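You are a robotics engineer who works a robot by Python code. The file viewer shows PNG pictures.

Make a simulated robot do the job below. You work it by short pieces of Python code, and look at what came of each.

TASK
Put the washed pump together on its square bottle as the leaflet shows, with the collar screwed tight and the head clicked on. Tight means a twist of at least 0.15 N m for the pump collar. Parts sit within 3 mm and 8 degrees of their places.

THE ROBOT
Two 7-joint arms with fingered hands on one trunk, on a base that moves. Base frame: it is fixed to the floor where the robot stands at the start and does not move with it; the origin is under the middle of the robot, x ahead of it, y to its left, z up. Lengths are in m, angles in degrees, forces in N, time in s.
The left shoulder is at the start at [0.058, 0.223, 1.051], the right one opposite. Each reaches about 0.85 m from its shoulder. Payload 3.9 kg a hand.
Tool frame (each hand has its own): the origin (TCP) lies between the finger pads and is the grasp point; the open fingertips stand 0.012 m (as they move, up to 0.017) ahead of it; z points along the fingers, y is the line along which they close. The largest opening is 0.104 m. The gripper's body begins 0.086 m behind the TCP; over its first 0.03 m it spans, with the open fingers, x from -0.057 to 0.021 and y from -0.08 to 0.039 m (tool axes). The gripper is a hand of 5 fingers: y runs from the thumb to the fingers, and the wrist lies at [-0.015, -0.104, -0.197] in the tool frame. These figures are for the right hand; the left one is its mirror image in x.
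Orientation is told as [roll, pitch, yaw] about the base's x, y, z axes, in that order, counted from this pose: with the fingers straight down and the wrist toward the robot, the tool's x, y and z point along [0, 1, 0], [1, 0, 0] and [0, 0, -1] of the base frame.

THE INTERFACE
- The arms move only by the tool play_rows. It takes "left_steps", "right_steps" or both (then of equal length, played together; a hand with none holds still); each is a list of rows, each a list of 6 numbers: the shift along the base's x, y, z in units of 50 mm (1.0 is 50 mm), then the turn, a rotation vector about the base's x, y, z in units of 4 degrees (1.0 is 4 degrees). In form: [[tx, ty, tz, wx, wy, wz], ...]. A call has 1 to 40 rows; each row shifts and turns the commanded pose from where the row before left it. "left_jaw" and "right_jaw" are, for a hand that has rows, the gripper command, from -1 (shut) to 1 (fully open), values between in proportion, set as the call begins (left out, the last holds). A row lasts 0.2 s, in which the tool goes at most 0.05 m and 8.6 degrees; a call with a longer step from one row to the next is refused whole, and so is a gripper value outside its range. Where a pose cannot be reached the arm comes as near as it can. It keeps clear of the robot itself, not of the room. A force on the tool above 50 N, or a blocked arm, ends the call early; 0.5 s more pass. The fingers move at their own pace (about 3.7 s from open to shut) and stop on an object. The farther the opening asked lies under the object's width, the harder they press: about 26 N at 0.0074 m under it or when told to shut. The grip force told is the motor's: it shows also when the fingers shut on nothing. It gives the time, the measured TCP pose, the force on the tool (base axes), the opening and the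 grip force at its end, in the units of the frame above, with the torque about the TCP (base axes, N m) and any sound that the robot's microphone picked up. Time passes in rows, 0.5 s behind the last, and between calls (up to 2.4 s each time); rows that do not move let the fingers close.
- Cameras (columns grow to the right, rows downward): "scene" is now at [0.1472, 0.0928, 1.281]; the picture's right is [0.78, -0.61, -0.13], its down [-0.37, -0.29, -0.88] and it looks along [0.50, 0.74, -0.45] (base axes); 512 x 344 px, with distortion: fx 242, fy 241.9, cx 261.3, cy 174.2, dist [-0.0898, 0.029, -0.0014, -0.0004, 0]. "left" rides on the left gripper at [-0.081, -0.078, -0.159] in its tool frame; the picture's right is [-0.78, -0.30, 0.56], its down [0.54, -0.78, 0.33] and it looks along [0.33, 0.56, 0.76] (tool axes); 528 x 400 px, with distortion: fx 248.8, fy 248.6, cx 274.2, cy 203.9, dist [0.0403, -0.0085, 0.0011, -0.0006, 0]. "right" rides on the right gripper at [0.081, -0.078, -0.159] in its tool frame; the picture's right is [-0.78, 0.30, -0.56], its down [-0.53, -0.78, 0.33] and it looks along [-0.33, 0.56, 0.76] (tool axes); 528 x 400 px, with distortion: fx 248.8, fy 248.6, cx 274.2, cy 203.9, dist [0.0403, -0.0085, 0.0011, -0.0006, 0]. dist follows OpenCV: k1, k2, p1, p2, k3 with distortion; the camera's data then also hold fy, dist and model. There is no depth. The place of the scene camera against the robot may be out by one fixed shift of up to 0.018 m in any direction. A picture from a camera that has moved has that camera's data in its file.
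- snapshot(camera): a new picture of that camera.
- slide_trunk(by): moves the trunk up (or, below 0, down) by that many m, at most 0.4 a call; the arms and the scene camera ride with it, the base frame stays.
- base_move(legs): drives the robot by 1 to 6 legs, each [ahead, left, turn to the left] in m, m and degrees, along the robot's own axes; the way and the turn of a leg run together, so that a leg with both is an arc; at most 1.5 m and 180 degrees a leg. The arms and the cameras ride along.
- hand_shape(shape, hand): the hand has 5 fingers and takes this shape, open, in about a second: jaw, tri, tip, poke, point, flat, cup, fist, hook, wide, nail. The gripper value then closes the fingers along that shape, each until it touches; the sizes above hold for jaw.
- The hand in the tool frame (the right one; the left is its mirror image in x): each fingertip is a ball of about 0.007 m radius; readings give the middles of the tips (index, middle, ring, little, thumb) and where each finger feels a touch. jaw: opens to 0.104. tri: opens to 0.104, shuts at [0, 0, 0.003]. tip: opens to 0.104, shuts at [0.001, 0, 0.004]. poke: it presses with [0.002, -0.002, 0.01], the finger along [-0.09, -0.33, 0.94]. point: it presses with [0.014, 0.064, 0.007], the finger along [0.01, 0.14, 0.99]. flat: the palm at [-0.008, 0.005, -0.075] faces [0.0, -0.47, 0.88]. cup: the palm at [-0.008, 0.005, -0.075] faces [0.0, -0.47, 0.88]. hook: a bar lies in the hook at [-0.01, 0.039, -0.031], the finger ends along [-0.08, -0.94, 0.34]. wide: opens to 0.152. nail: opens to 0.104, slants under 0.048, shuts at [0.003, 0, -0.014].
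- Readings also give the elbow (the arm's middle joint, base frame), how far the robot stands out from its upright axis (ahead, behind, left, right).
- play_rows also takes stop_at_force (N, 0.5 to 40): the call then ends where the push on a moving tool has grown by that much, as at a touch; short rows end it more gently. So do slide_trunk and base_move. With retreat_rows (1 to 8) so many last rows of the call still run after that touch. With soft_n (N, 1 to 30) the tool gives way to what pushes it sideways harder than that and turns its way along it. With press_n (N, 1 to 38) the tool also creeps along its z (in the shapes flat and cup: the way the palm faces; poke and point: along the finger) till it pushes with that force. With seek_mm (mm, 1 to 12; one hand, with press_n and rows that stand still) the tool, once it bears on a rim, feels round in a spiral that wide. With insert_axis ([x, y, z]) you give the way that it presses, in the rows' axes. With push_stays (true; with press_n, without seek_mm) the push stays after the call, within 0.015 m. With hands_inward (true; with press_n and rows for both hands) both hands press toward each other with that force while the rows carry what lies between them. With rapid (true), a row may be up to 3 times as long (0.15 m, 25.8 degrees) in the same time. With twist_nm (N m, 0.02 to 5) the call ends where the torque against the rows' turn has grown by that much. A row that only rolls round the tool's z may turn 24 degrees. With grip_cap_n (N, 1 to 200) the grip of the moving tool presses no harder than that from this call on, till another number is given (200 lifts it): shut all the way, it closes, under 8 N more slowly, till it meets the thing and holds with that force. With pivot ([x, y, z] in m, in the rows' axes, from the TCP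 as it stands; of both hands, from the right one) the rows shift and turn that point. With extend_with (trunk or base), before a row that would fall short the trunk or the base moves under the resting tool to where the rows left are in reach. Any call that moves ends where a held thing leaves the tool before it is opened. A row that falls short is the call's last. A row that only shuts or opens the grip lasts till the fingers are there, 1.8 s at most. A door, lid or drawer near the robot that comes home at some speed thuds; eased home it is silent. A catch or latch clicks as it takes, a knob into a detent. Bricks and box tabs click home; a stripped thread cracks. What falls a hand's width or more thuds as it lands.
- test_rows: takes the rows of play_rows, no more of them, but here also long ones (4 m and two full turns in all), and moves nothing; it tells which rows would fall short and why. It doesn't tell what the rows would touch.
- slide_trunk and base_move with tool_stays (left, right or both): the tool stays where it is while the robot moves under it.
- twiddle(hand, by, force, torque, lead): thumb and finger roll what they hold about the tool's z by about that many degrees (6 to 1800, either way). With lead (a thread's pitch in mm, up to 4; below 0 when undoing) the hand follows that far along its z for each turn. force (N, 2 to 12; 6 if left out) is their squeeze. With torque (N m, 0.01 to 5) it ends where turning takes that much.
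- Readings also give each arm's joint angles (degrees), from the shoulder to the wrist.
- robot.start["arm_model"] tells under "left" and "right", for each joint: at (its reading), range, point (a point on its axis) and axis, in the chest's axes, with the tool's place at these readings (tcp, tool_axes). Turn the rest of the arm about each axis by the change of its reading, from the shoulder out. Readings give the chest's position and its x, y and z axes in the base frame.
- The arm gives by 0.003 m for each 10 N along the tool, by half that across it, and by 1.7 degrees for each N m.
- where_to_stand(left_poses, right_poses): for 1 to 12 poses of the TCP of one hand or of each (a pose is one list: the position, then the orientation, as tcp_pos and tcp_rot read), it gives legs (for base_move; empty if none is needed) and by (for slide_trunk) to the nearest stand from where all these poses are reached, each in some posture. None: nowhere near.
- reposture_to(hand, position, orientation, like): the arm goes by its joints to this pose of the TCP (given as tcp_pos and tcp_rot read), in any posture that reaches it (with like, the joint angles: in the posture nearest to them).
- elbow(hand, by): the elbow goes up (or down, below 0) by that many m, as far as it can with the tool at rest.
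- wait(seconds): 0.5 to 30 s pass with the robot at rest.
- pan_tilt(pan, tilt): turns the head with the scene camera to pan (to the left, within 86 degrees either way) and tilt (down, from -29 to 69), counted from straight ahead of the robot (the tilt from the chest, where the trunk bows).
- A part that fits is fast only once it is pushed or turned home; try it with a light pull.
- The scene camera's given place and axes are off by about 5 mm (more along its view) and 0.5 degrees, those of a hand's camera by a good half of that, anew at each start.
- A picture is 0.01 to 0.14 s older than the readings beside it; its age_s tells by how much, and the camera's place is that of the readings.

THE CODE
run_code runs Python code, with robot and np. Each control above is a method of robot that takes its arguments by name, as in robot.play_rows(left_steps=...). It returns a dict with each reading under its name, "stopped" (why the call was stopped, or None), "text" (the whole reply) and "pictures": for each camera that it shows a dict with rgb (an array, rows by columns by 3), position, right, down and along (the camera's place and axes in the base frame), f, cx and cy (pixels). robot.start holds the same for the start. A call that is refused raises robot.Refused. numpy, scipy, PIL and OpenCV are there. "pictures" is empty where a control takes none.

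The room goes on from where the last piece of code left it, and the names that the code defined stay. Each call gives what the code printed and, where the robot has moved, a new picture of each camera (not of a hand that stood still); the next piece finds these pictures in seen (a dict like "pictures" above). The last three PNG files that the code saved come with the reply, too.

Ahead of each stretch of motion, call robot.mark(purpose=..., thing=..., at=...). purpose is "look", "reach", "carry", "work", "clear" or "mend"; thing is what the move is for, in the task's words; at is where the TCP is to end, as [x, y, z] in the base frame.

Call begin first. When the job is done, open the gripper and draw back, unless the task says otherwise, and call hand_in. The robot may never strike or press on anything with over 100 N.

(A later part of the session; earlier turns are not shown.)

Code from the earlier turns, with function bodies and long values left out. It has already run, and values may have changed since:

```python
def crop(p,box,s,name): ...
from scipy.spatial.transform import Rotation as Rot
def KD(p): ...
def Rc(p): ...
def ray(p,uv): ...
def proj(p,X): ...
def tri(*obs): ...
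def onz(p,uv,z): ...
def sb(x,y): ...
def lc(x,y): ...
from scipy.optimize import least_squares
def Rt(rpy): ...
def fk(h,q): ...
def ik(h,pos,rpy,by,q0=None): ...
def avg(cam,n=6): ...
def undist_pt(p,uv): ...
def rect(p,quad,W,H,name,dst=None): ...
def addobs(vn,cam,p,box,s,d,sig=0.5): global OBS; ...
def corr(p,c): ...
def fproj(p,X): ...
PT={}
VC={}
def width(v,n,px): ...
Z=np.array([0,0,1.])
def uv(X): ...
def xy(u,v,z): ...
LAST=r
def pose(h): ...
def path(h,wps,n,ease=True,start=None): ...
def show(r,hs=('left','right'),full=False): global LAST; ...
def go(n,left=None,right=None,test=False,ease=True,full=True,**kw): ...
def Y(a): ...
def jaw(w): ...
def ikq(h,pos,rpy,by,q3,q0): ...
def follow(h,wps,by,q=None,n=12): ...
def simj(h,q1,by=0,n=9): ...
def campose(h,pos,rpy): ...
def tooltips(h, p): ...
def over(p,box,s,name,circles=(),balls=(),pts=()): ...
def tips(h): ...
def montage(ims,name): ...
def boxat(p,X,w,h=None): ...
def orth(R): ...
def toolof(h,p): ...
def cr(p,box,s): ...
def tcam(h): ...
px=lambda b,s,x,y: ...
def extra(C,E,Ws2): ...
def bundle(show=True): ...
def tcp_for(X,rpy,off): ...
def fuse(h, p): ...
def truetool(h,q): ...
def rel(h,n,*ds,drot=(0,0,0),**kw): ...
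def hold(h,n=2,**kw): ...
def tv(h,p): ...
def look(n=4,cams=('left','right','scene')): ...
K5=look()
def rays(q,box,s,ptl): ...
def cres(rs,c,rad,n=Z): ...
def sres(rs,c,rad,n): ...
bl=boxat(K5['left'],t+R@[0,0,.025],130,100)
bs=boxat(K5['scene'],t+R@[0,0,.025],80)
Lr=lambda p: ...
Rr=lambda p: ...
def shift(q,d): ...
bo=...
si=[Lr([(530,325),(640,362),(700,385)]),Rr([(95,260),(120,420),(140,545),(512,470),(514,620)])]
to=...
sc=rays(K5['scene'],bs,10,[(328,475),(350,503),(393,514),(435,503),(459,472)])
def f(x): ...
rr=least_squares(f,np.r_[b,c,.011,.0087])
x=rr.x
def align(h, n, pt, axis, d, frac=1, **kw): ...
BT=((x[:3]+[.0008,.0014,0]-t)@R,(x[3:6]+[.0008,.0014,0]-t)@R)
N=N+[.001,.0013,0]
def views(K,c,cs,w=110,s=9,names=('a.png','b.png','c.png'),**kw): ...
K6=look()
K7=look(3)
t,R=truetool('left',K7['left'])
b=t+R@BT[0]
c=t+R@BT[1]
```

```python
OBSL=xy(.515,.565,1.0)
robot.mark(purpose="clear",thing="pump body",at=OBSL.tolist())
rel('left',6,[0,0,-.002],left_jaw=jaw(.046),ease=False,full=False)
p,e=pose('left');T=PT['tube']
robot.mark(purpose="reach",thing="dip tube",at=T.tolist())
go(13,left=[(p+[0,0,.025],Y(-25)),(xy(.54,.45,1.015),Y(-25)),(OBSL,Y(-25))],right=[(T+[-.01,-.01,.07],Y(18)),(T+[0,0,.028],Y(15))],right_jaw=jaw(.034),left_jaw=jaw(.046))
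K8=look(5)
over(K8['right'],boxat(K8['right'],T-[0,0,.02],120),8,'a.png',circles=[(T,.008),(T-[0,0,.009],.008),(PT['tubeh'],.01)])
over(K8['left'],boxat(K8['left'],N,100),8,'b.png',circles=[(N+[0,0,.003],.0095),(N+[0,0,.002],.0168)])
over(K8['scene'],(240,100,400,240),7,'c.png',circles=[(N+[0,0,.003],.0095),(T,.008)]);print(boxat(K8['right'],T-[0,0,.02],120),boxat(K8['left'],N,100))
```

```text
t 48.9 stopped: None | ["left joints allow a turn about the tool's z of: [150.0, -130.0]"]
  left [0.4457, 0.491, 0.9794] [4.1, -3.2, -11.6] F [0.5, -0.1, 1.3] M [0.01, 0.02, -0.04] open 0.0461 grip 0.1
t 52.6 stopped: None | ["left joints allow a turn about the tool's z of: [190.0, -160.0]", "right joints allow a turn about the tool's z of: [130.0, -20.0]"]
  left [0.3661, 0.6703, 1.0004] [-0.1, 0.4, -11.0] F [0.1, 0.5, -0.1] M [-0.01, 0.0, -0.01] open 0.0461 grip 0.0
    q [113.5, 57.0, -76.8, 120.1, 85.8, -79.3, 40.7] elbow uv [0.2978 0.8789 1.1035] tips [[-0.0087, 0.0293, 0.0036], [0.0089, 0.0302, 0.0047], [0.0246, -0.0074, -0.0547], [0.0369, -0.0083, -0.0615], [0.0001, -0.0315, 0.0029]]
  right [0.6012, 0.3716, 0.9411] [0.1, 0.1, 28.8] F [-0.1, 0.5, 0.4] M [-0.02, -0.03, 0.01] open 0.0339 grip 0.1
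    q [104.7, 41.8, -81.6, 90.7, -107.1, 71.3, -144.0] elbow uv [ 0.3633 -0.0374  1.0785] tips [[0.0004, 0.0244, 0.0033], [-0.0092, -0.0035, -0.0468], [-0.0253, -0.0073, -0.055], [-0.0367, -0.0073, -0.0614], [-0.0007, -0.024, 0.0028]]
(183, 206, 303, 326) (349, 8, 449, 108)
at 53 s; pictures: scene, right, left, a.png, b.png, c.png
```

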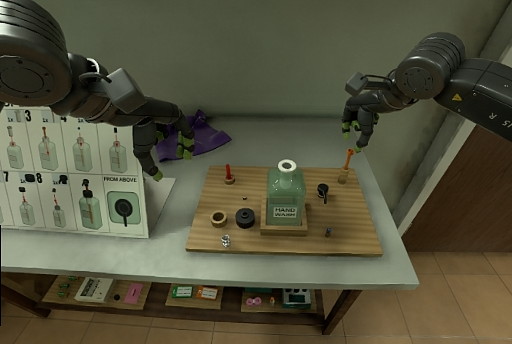

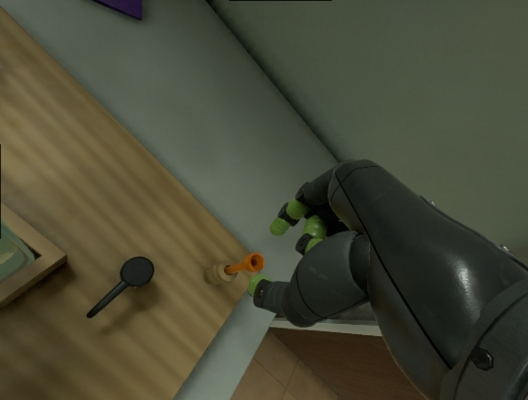

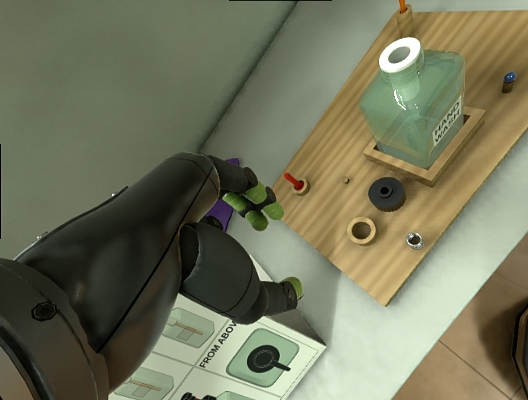

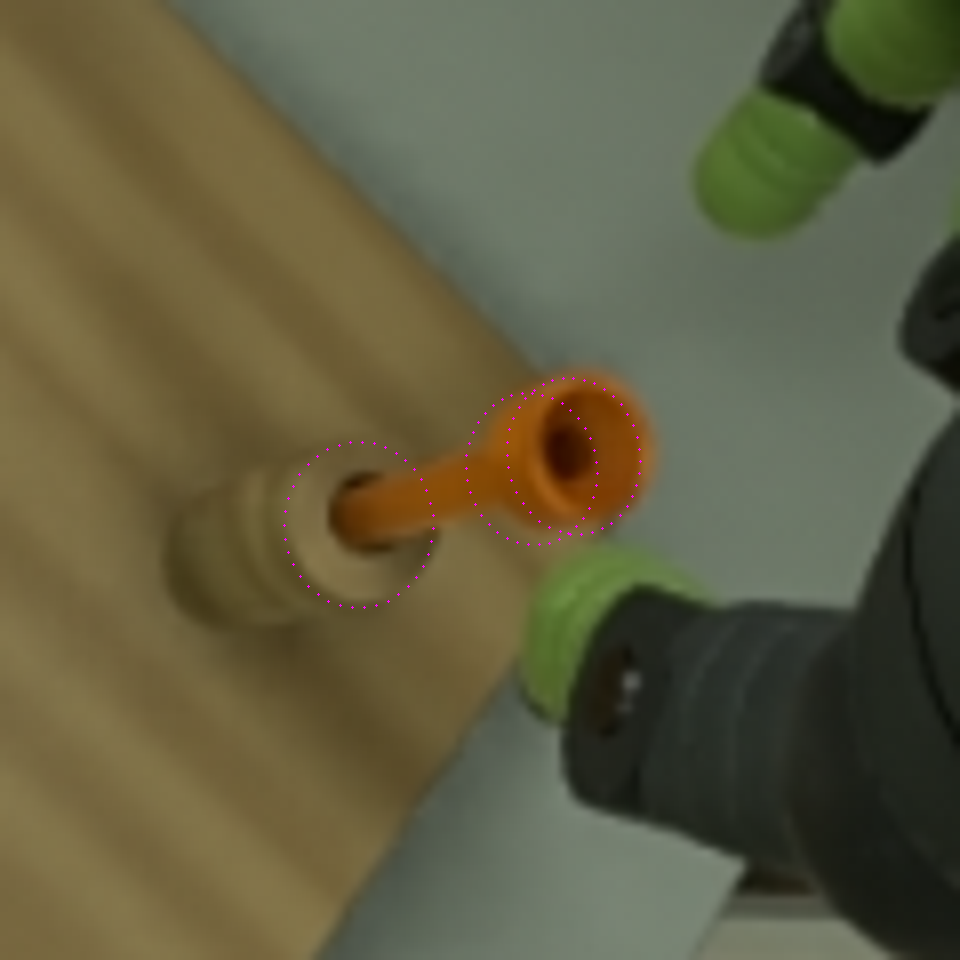

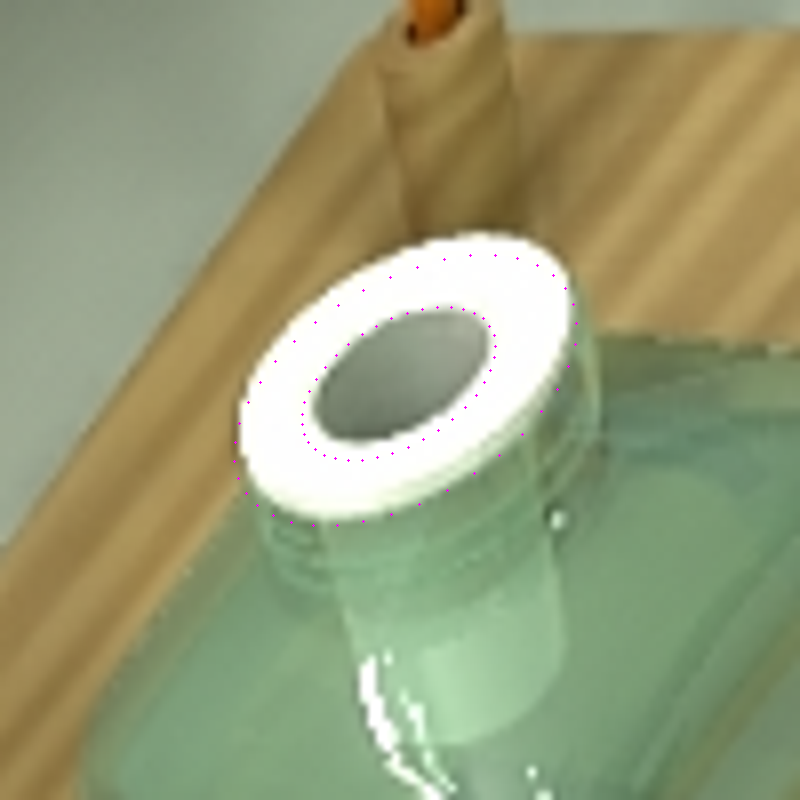

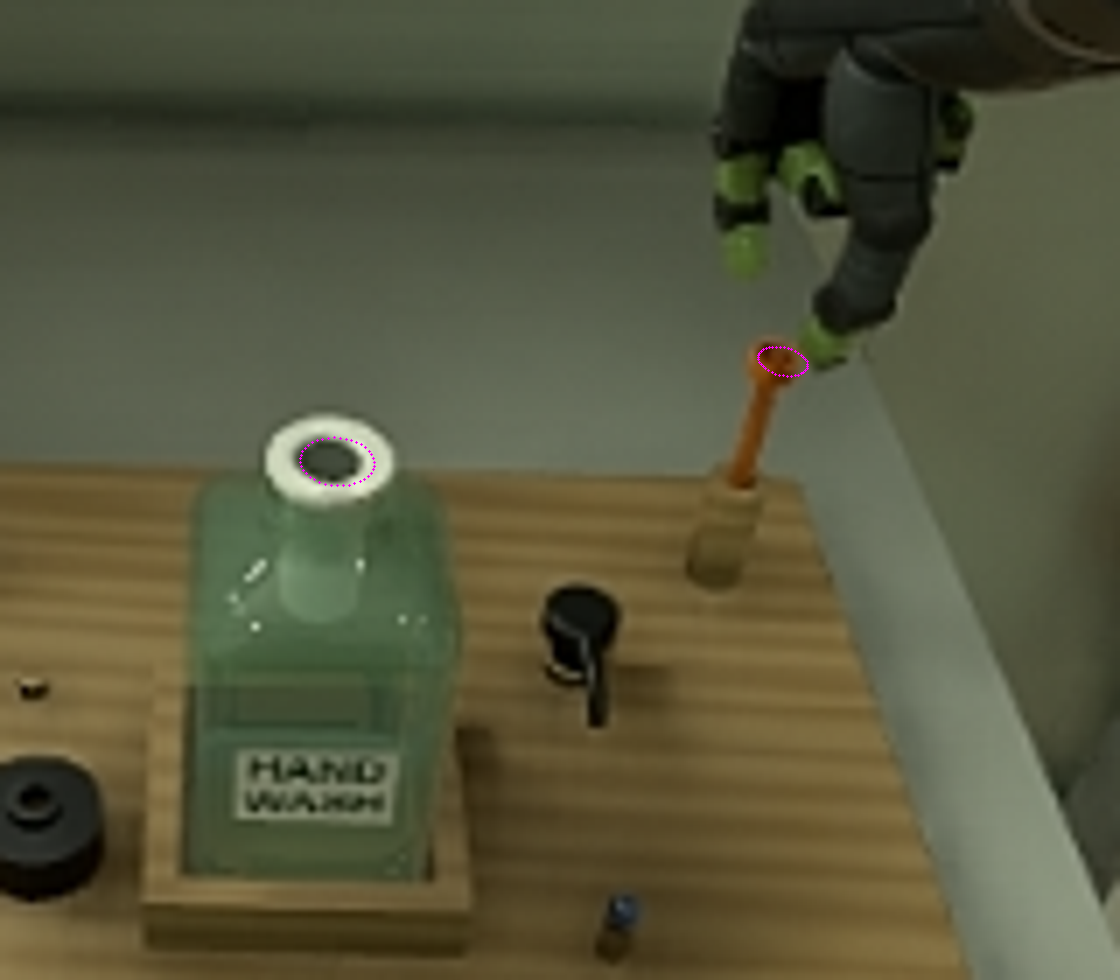

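```python
montage([cr(K8['right'],(50,235,170,325),7),cr(K8['left'],(280,160,440,260),5)],'a.png')
addobs('r8','right',K8['right_raw'],(183,206),8,dict(tube=(588,450),tubeh=(363,512)),0.3)
addobs('l8','left',K8['left_raw'],(349,8),8,dict(bore=(403,372),tubeh=(436,20)),0.4)
addobs('s8','scene',K8['scene_raw'],(240,100),7,dict(bore=(330,459),tube=(777,358),head=(581,612),ball=(623,910),collar=(37,796),bbr=(803,479),nfr=(472,910),nfl=(141,903)),0.5)
bundle(['tube','tubeh','bore','neck','head','ball'])
t,R=truetool('right',VC['r8']);print(t,(PT['tube']-t)@R,(PT['tubeh']-t)@R)
q=tv('right',K8['right']);over(q,(183,206,303,326),8,'b.png',balls=[(np.array(x),.007) for x in LAST['right_fingertips']])
over(VC['s8'],(320,110,390,190),12,'c.png',balls=[(t+R@x,.007) for x in LAST['right_fingertips']],circles=[(PT['tube'],.008)]);
```

```text
scene [-7.5 13.6 -9.9  4.7 -7.5  0.8] +- [2.  2.1 2.  3.3 3.2 2.4]
left [ 1.4  1.8  1.3 -3.3 -0.3  4.1] +- [0.9 0.9 1.4 2.6 2.5 1.7]
right [-1.9 -1.4  1.6 -0.2  6.7 -3.3] +- [0.9 0.8 1.4 2.5 2.7 2.1]
bias [-0.0002  0.0003 -0.0002]
ball [0.4242 0.3905 0.8379] [1.2 0.6 1.5] {'s0': 0.1, 'l0': 0.9, 's1': 0.3, 's2': 0.4, 'l2': 0.3, 'r2': 0.4, 'l3': 0.2, 's8': 0.3}
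bore [0.4478 0.4903 0.9674] [2.  1.  2.2] {'l8': 0.4, 's8': 0.4}
head [0.5371 0.4153 0.8438] [1.4 0.7 1.9] {'s0': 0.6, 'l0': 0.2, 's1': 0.7, 'r1': 0.4, 's2': 0.2, 'r2': 0.5, 's8': 0.2}
neck [0.4454 0.4905 0.9662] [1.2 0.5 1.3] {'s0': 0.7, 'l0': 0.9, 's1': 0.1, 'r1': 0.4, 's2': 0.1, 'l2': 0.5, 'r2': 0.5}
tube [0.5988 0.3687 0.9162] [1.4 0.6 1.6] {'s0': 0.1, 'l0': 0.4, 'r0': 0.6, 's1': 0.6, 's2': 0.5, 'r2': 0.6, 'r8': 0.3, 's8': 0.3}
tubeh [0.5993 0.3692 0.8613] [1.4 0.7 1.8] {'r0': 1.0, 's1': 0.4, 's2': 0.3, 'r2': 0.3, 'r8': 0.2, 'l8': 0.2}
[0.6001 0.3718 0.9412] [-0.0021 -0.0026  0.025 ] [-0.002  -0.0018  0.0799]
at 53 s; pictures: a.png, b.png, c.png
```

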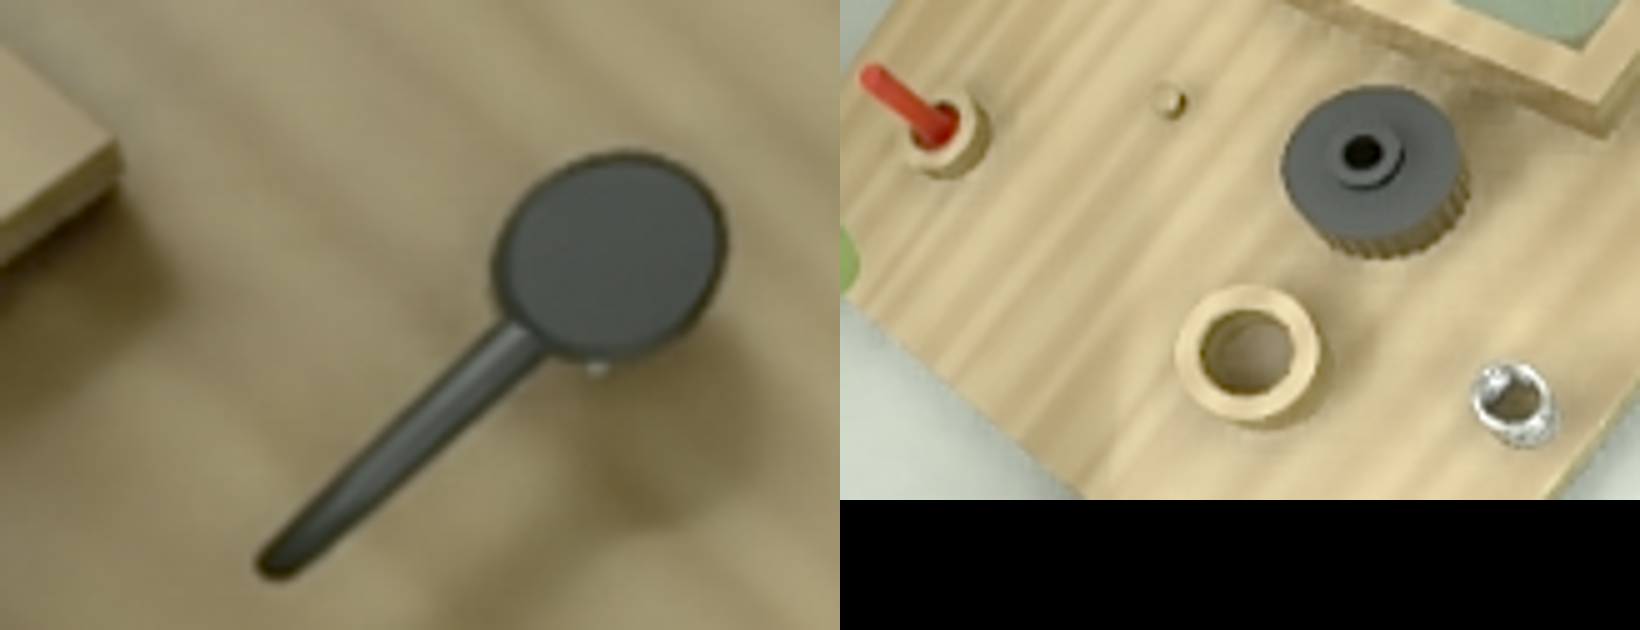

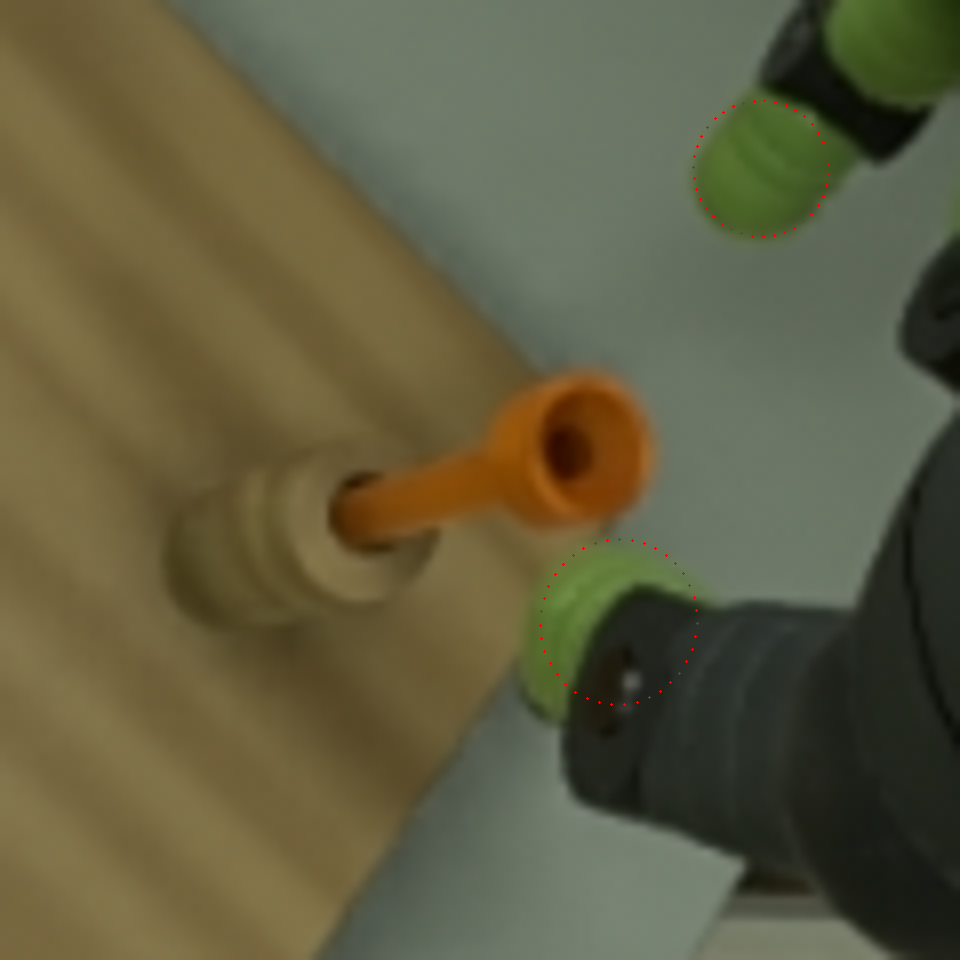

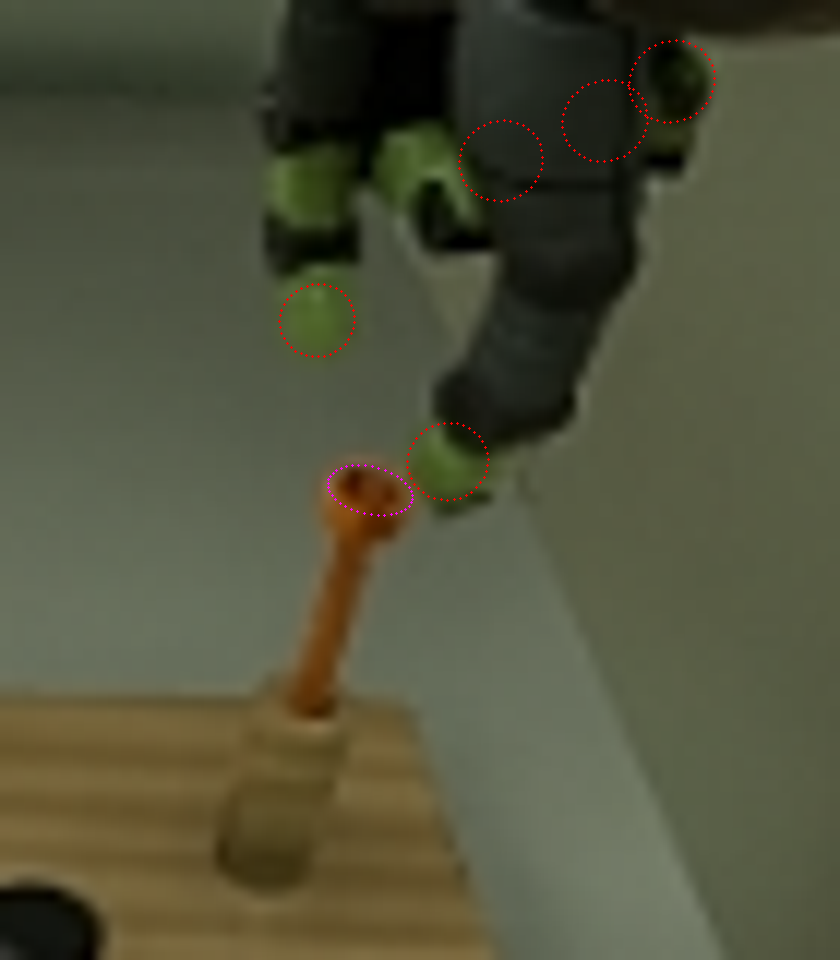

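```python
rel('right',6,R@[-.0021,-.0026,.0252],right_jaw=jaw(.028),full=False)
hold('right',4,right_jaw=-1,grip_cap_n=5)
K9=look(4,('right','scene'));q=tv('right',K9['right']);c=np.array([0,0,-.0002])
montage([over(q,boxat(q,c,100),7,None,circles=[(c,.008)],balls=[(np.array(x),.007) for x in LAST['right_fingertips']]),cr(K9['scene'],(315,120,385,190),10)],'a.png')
```

```text
t 54.1 stopped: None | ["right joints allow a turn about the tool's z of: [130.0, -20.0]"]
  right [0.5991, 0.3692, 0.9157] [0.1, 0.1, 28.8] F [0.1, 0.3, 0.8] M [0.0, -0.01, -0.01] open 0.0286 grip 0.1
t 56.2 stopped: None | ['left_mean force: [-0.02, 0.03, -0.03]', 'right_mean force: [0.05, -0.08, 0.07]', 'right_touch: [[0.0003, 0.0069, 0.004], -, -, -, [0.0007, -0.0079, 0.0031]]', "right joints allow a turn about the tool's z of: [130.0, -20.0]"]
  right [0.599, 0.3694, 0.916] [0.1, 0.1, 28.8] F [-0.4, -0.4, 0.1] M [0.02, -0.04, -0.02] open 0.0116 grip 4.4
    q [102.2, 42.9, -82.5, 92.4, -109.3, 68.9, -142.9] elbow uv [ 0.3662 -0.0426  1.0656] tips [[0.0009, 0.0123, 0.004], [-0.0078, -0.0024, -0.0562], [-0.0258, -0.0057, -0.0633], [-0.0364, -0.007, -0.0688], [0.0, -0.014, 0.0033]]
at 56 s; pictures: scene, right, a.png
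```

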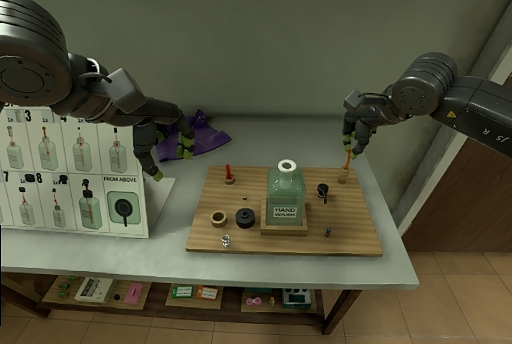

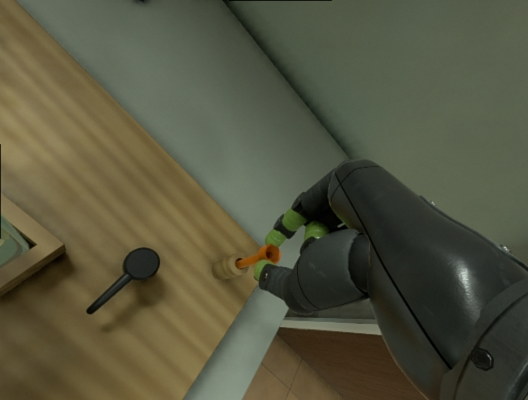

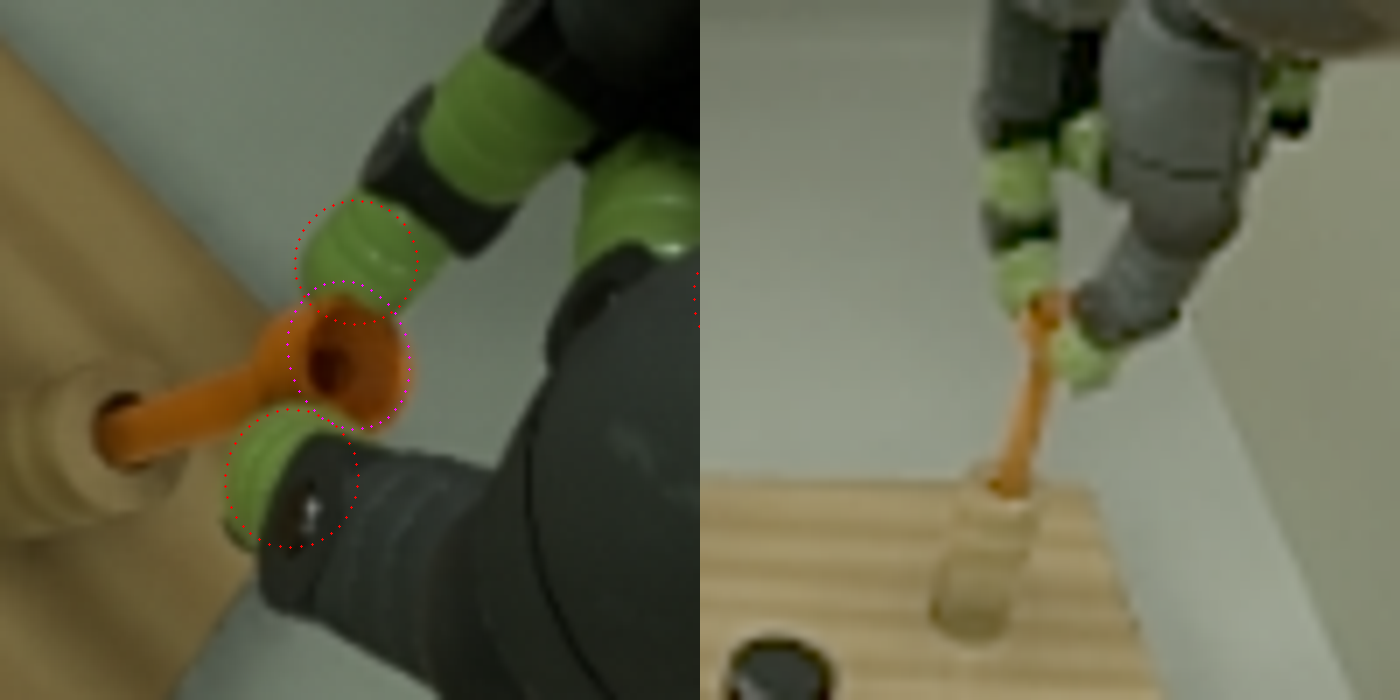

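```python
BO=np.array([0.4463,0.4908,0.9685]);p,e=pose('right');tg=BO+[0,0,.116]
robot.mark(purpose="carry",thing="dip tube",at=(BO+[0,0,.012]).tolist())
w=[(p+[0,0,.03],Y(15)),(p+[0,0,.065],Y(15)),(p+(tg-p)*[.25,.25,.82],Y(19)),(p+(tg-p)*[.7,.7,1],Y(26)),(tg,Y(30))]
go(22,right=w,test=True)
go(22,right=w);robot.wait(seconds=.5)
K10=look(5);t,R=truetool('right',K10['right']);c=t+R@[0,-.0007,0];b=t+R@[0,-.0007,.101]
cs=[(c,.008),(b,.0038),(BO,.0095)]
bx={'left':(360,0,460,100),'right':boxat(K10['right'],BO+[0,0,.04],100),'scene':boxat(K10['scene'],BO+[0,0,.05],100)}
for cam,nm in zip(bx,('a.png','b.png','c.png')): over(K10[cam],bx[cam],9,nm,circles=cs)
print(bx)
```

```text
every row is in reach
right fingertips at the last pose, as now bent (base frame): [[0.453, 0.5, 1.081], [0.448, 0.483, 1.141], [0.458, 0.469, 1.148], [0.465, 0.46, 1.154], [0.435, 0.481, 1.082]]
t 61.0 stopped: None | ['right_touch: [[0.0007, 0.0065, 0.0041], -, -, -, [0.0009, -0.0084, 0.0028]]', "right joints allow a turn about the tool's z of: [120.0, -30.0]"]
  right [0.4476, 0.4923, 1.0857] [-0.4, -0.2, 43.6] F [0.2, -0.4, -0.3] M [-0.03, 0.0, -0.04] open 0.0095 grip 5.1
    q [120.7, 26.8, -74.1, 97.6, -93.6, 85.4, -136.0] elbow uv [0.3882 0.0368 1.1662] tips [[0.0009, 0.0123, 0.004], [-0.0075, -0.0017, -0.0569], [-0.0251, -0.0048, -0.0648], [-0.0368, -0.0059, -0.0693], [0.0013, -0.0137, 0.0036]]
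{'left': (360, 0, 460, 100), 'right': (177, 218, 277, 318), 'scene': (240, 92, 340, 192)}
at 62 s; pictures: scene, right, a.png, b.png, c.png
```

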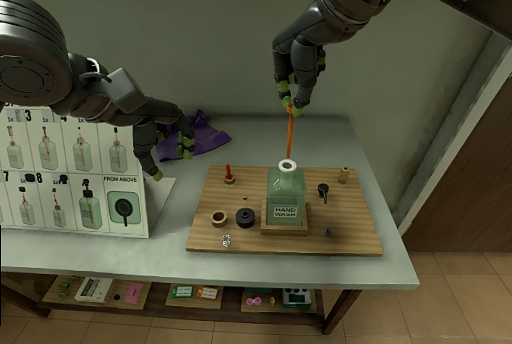

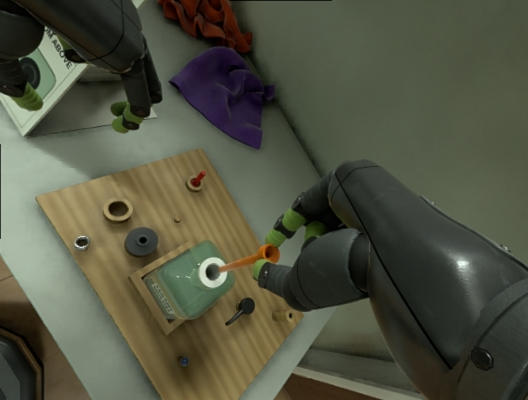

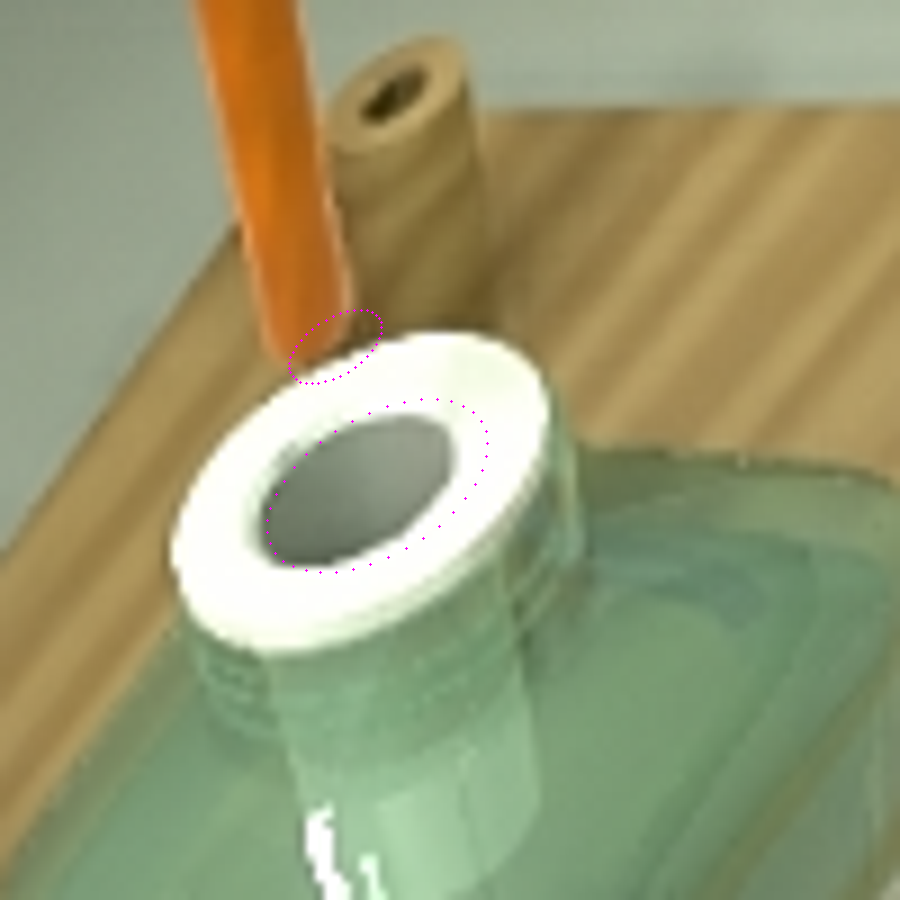

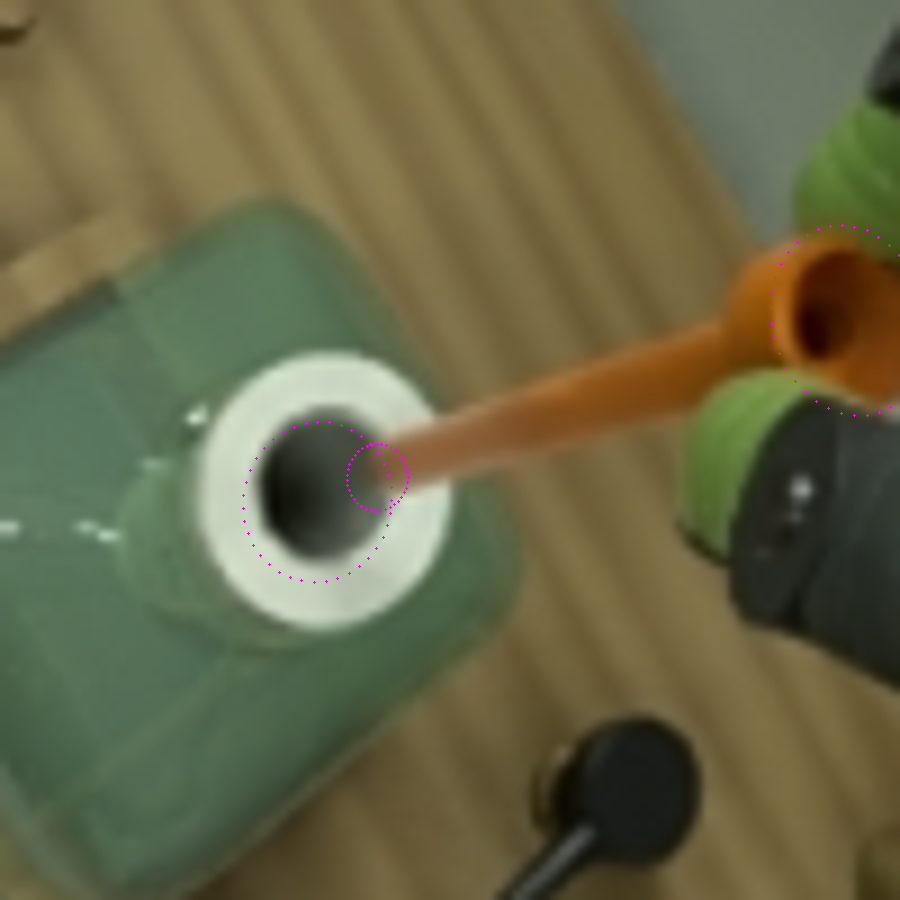

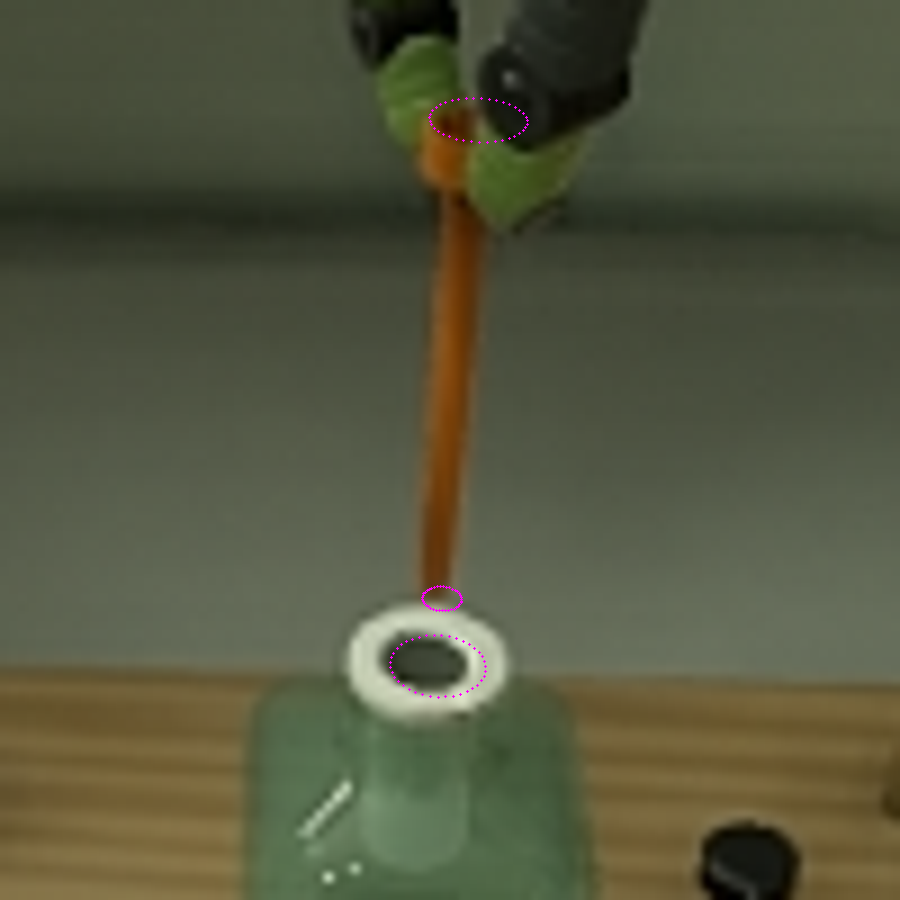

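```python
def reg(q,box,s,pxy,X):
    o,d=ray(q,px(box,s,*pxy));return shift(q,X-(o+d*((X-o)@d)))
ob={'left':(359,490),'right':(325,485),'scene':(428,658)}
print(tri(*[(K10[c],px(bx[c],9,*ob[c])) for c in ob]))
Q={c:reg(K10[c],bx[c],9,ob[c],BO) for c in ob}
o={'left':(308,328),'right':(392,467),'scene':(433,592)};b,er=tri(*[(Q[c],px(bx[c],9,*o[c])) for c in o]);print(b-BO,er)
t,R=truetool('right',Q['right']);c=t+R@[0.0005,-.0007,0];print(c-BO)
```

```text
(array([0.4466, 0.4926, 0.9698]), [0.0004, 0.0005, 0.0004])
[ 0.0016 -0.0002  0.0169] [0.0013, 0.0005, 0.0011]
[-0.0012 -0.0005  0.1168]
at 62 s; pictures: none, as the robot has not moved
```

```python
dB=np.array([.0003,.0018,.0013])
align('right',8,c+dB,c-b,[.0010,.0004,-.05],frac=.8,full=False)
r_=rel('right',14,[0,0,-.045],stop_at_force=2.5,ease=False)
BO=np.array([0.4464,0.4918,0.9692])
K11=look(4);t,R=truetool('right',K11['right']);c=t+R@[0.0005,-.0007,0];print(c-BO)
bx=views(K11,BO+[0,0,.0],[(c,.008),(BO,.0095)],w=100);print(bx)
```

```text
t 63.6 stopped: None | ['right_touch: [[-0.0004, 0.007, 0.0042], -, -, -, [0.0, -0.0089, 0.0028]]', "right joints allow a turn about the tool's z of: [130.0, -30.0]"]
  right [0.4469, 0.4935, 1.0345] [0.5, 0.5, 43.4] F [0.5, 0.7, -0.5] M [-0.01, 0.01, 0.05] open 0.0095 grip 4.8
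t 66.8 stopped: None | ['right_touch: [[0.0018, 0.0071, 0.0038], -, -, -, [0.0005, -0.0083, 0.0024]]', "right joints allow a turn about the tool's z of: [150.0, -30.0]"]
  right [0.4448, 0.4915, 0.9909] [0.4, 0.6, 43.6] F [-0.6, -0.1, -0.1] M [0.0, 0.02, 0.0] open 0.01 grip 5.1
    q [111.5, 30.3, -78.7, 107.2, -102.0, 78.8, -130.4] elbow uv [0.3958 0.0228 1.1212] tips [[0.0009, 0.0123, 0.004], [-0.0075, -0.0017, -0.0569], [-0.0251, -0.0048, -0.0648], [-0.0368, -0.0059, -0.0693], [0.0007, -0.0136, 0.0032]]
[-0.0023 -0.0004  0.0214]
{'left': (350, 4, 450, 104), 'right': (209, 206, 309, 306), 'scene': (253, 130, 323, 200)}
at 67 s; pictures: scene, right, a.png, b.png, c.png
```

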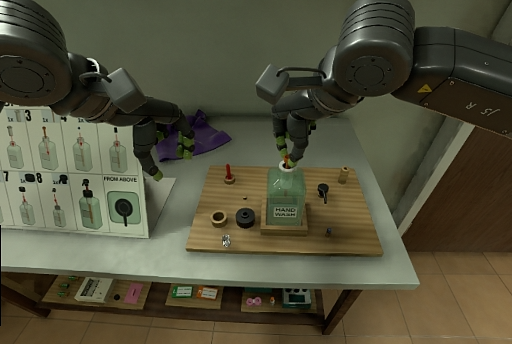

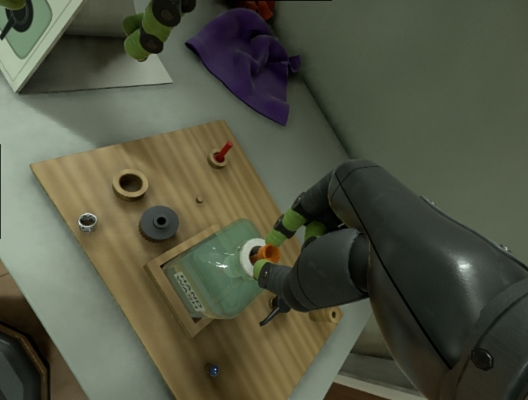

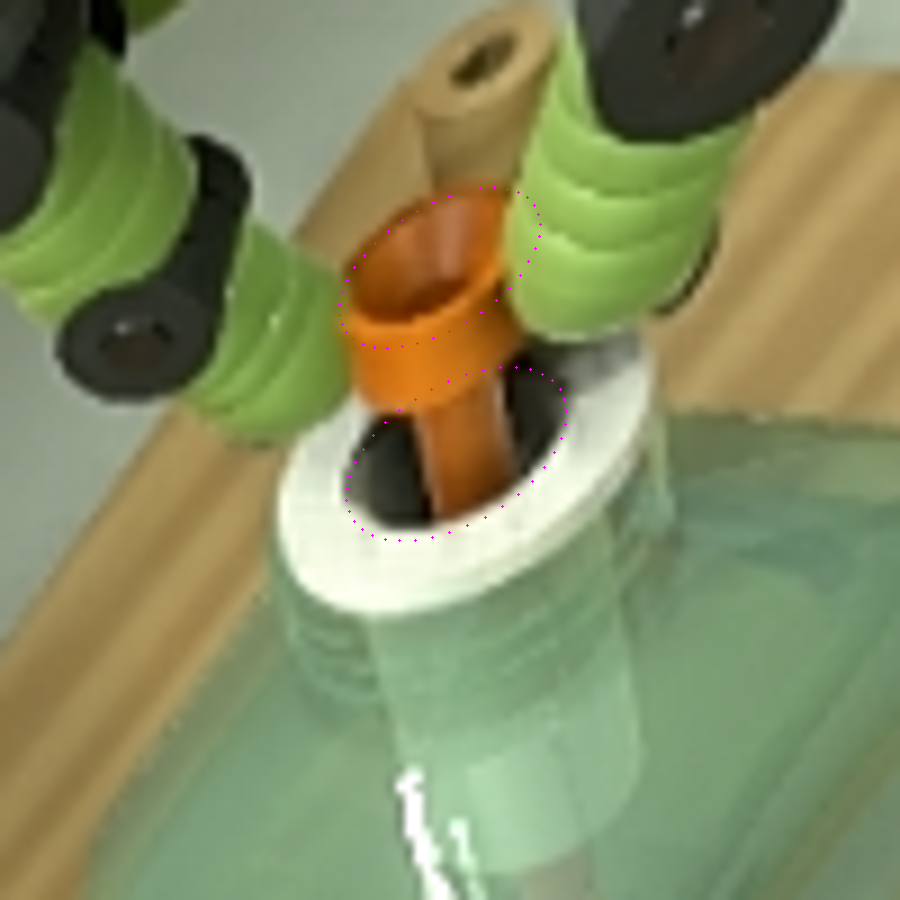

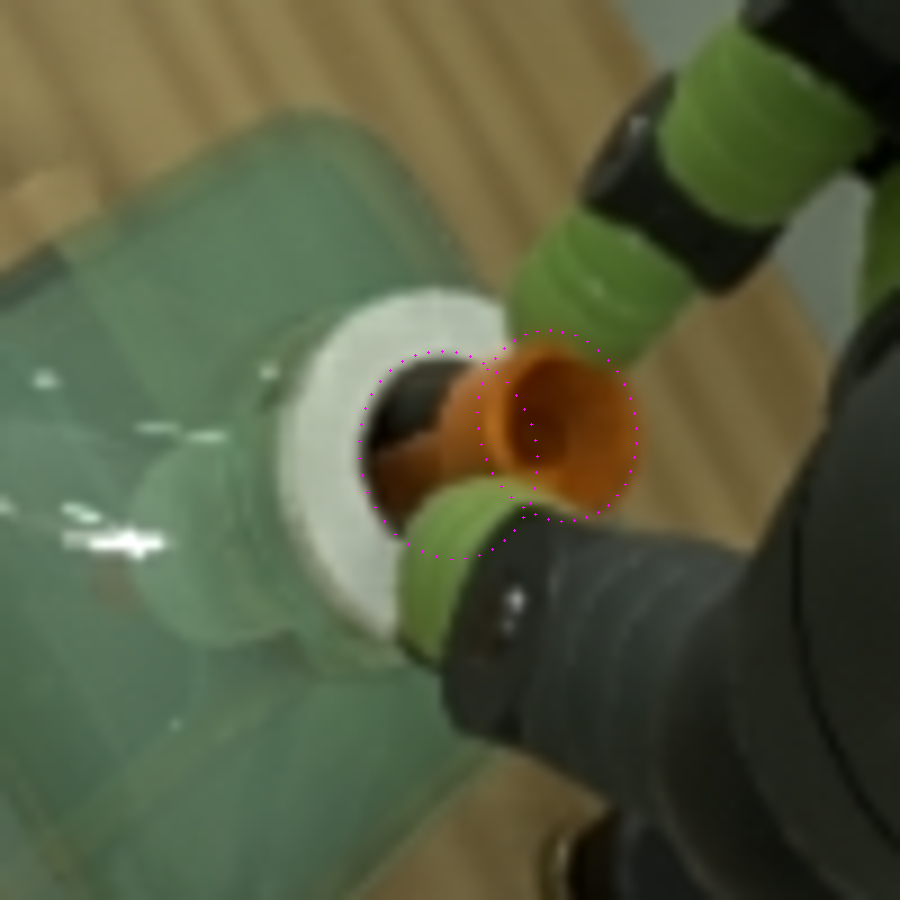

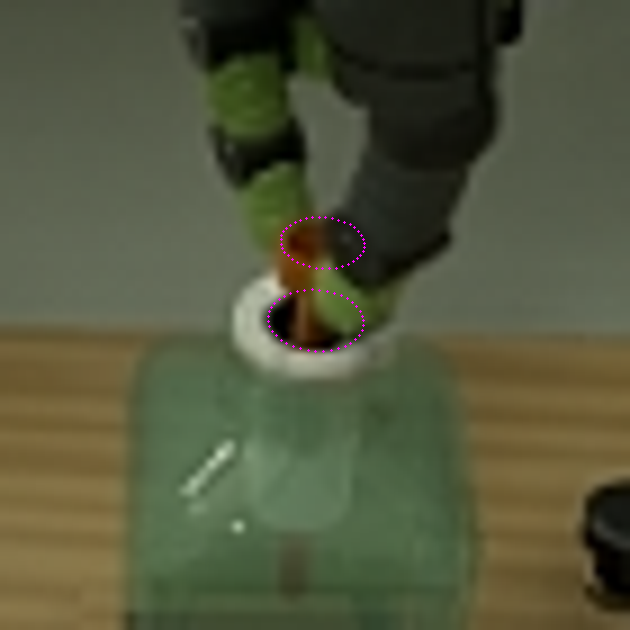

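```python
def relm(K,bx,ob,o,X=None,s=9):
    X=BO if X is None else X
    Q={c:reg(K[c],bx[c],s,ob[c],X) for c in ob};b,er=tri(*[(Q[c],px(bx[c],s,*o[c])) for c in o]);print('rel',b-X,er);return b-X,Q
d,Q=relm(K11,bx,{'left':(456,448),'right':(451,452)},{'left':(432,258),'right':(563,428)})
assert np.abs(d[:2]).max()<.003 and .018<d[2]<.026
rel('right',4,[-d[0],-d[1],-(d[2]-.0122)],stop_at_force=2.5,ease=False,full=False)
robot.mark(purpose="clear",thing="dip tube",at=(BO+[0,0,.03]).tolist())
hold('right',3,right_jaw=jaw(.026))
K12=look(4);bx=views(K12,BO+[0,0,-.02],[],w=130,s=7)
```

```text
rel [-0.0013 -0.0008  0.0209] [0.0004, 0.0004]
t 68.0 stopped: None | ['right_touch: [[0.0002, 0.0078, 0.0044], -, -, -, [-0.0005, -0.0076, 0.0025]]', "right joints allow a turn about the tool's z of: [150.0, -30.0]"]
  right [0.446, 0.492, 0.9831] [0.4, 0.7, 43.6] F [-0.3, 0.7, -0.6] M [0.02, 0.03, -0.05] open 0.0131 grip 5.5
t 70.1 stopped: None | ['left_mean force: [0.13, 0.0, 0.01]', 'right_mean force: [0.12, 0.06, -0.03]', "right joints allow a turn about the tool's z of: [150.0, -30.0]"]
  right [0.446, 0.492, 0.9832] [0.4, 0.7, 43.6] F [0.7, -0.3, -0.4] M [0.0, 0.0, 0.0] open 0.0243 grip 0.1
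    q [110.6, 30.4, -79.3, 107.4, -103.0, 78.1, -130.2] elbow uv [0.3985 0.0215 1.1109] tips [[0.0, 0.0198, 0.0038], [-0.0092, -0.004, -0.0487], [-0.025, -0.0076, -0.0559], [-0.0375, -0.008, -0.0624], [-0.0004, -0.0207, 0.0033]]
at 70 s; pictures: scene, right, a.png, b.png, c.png
```

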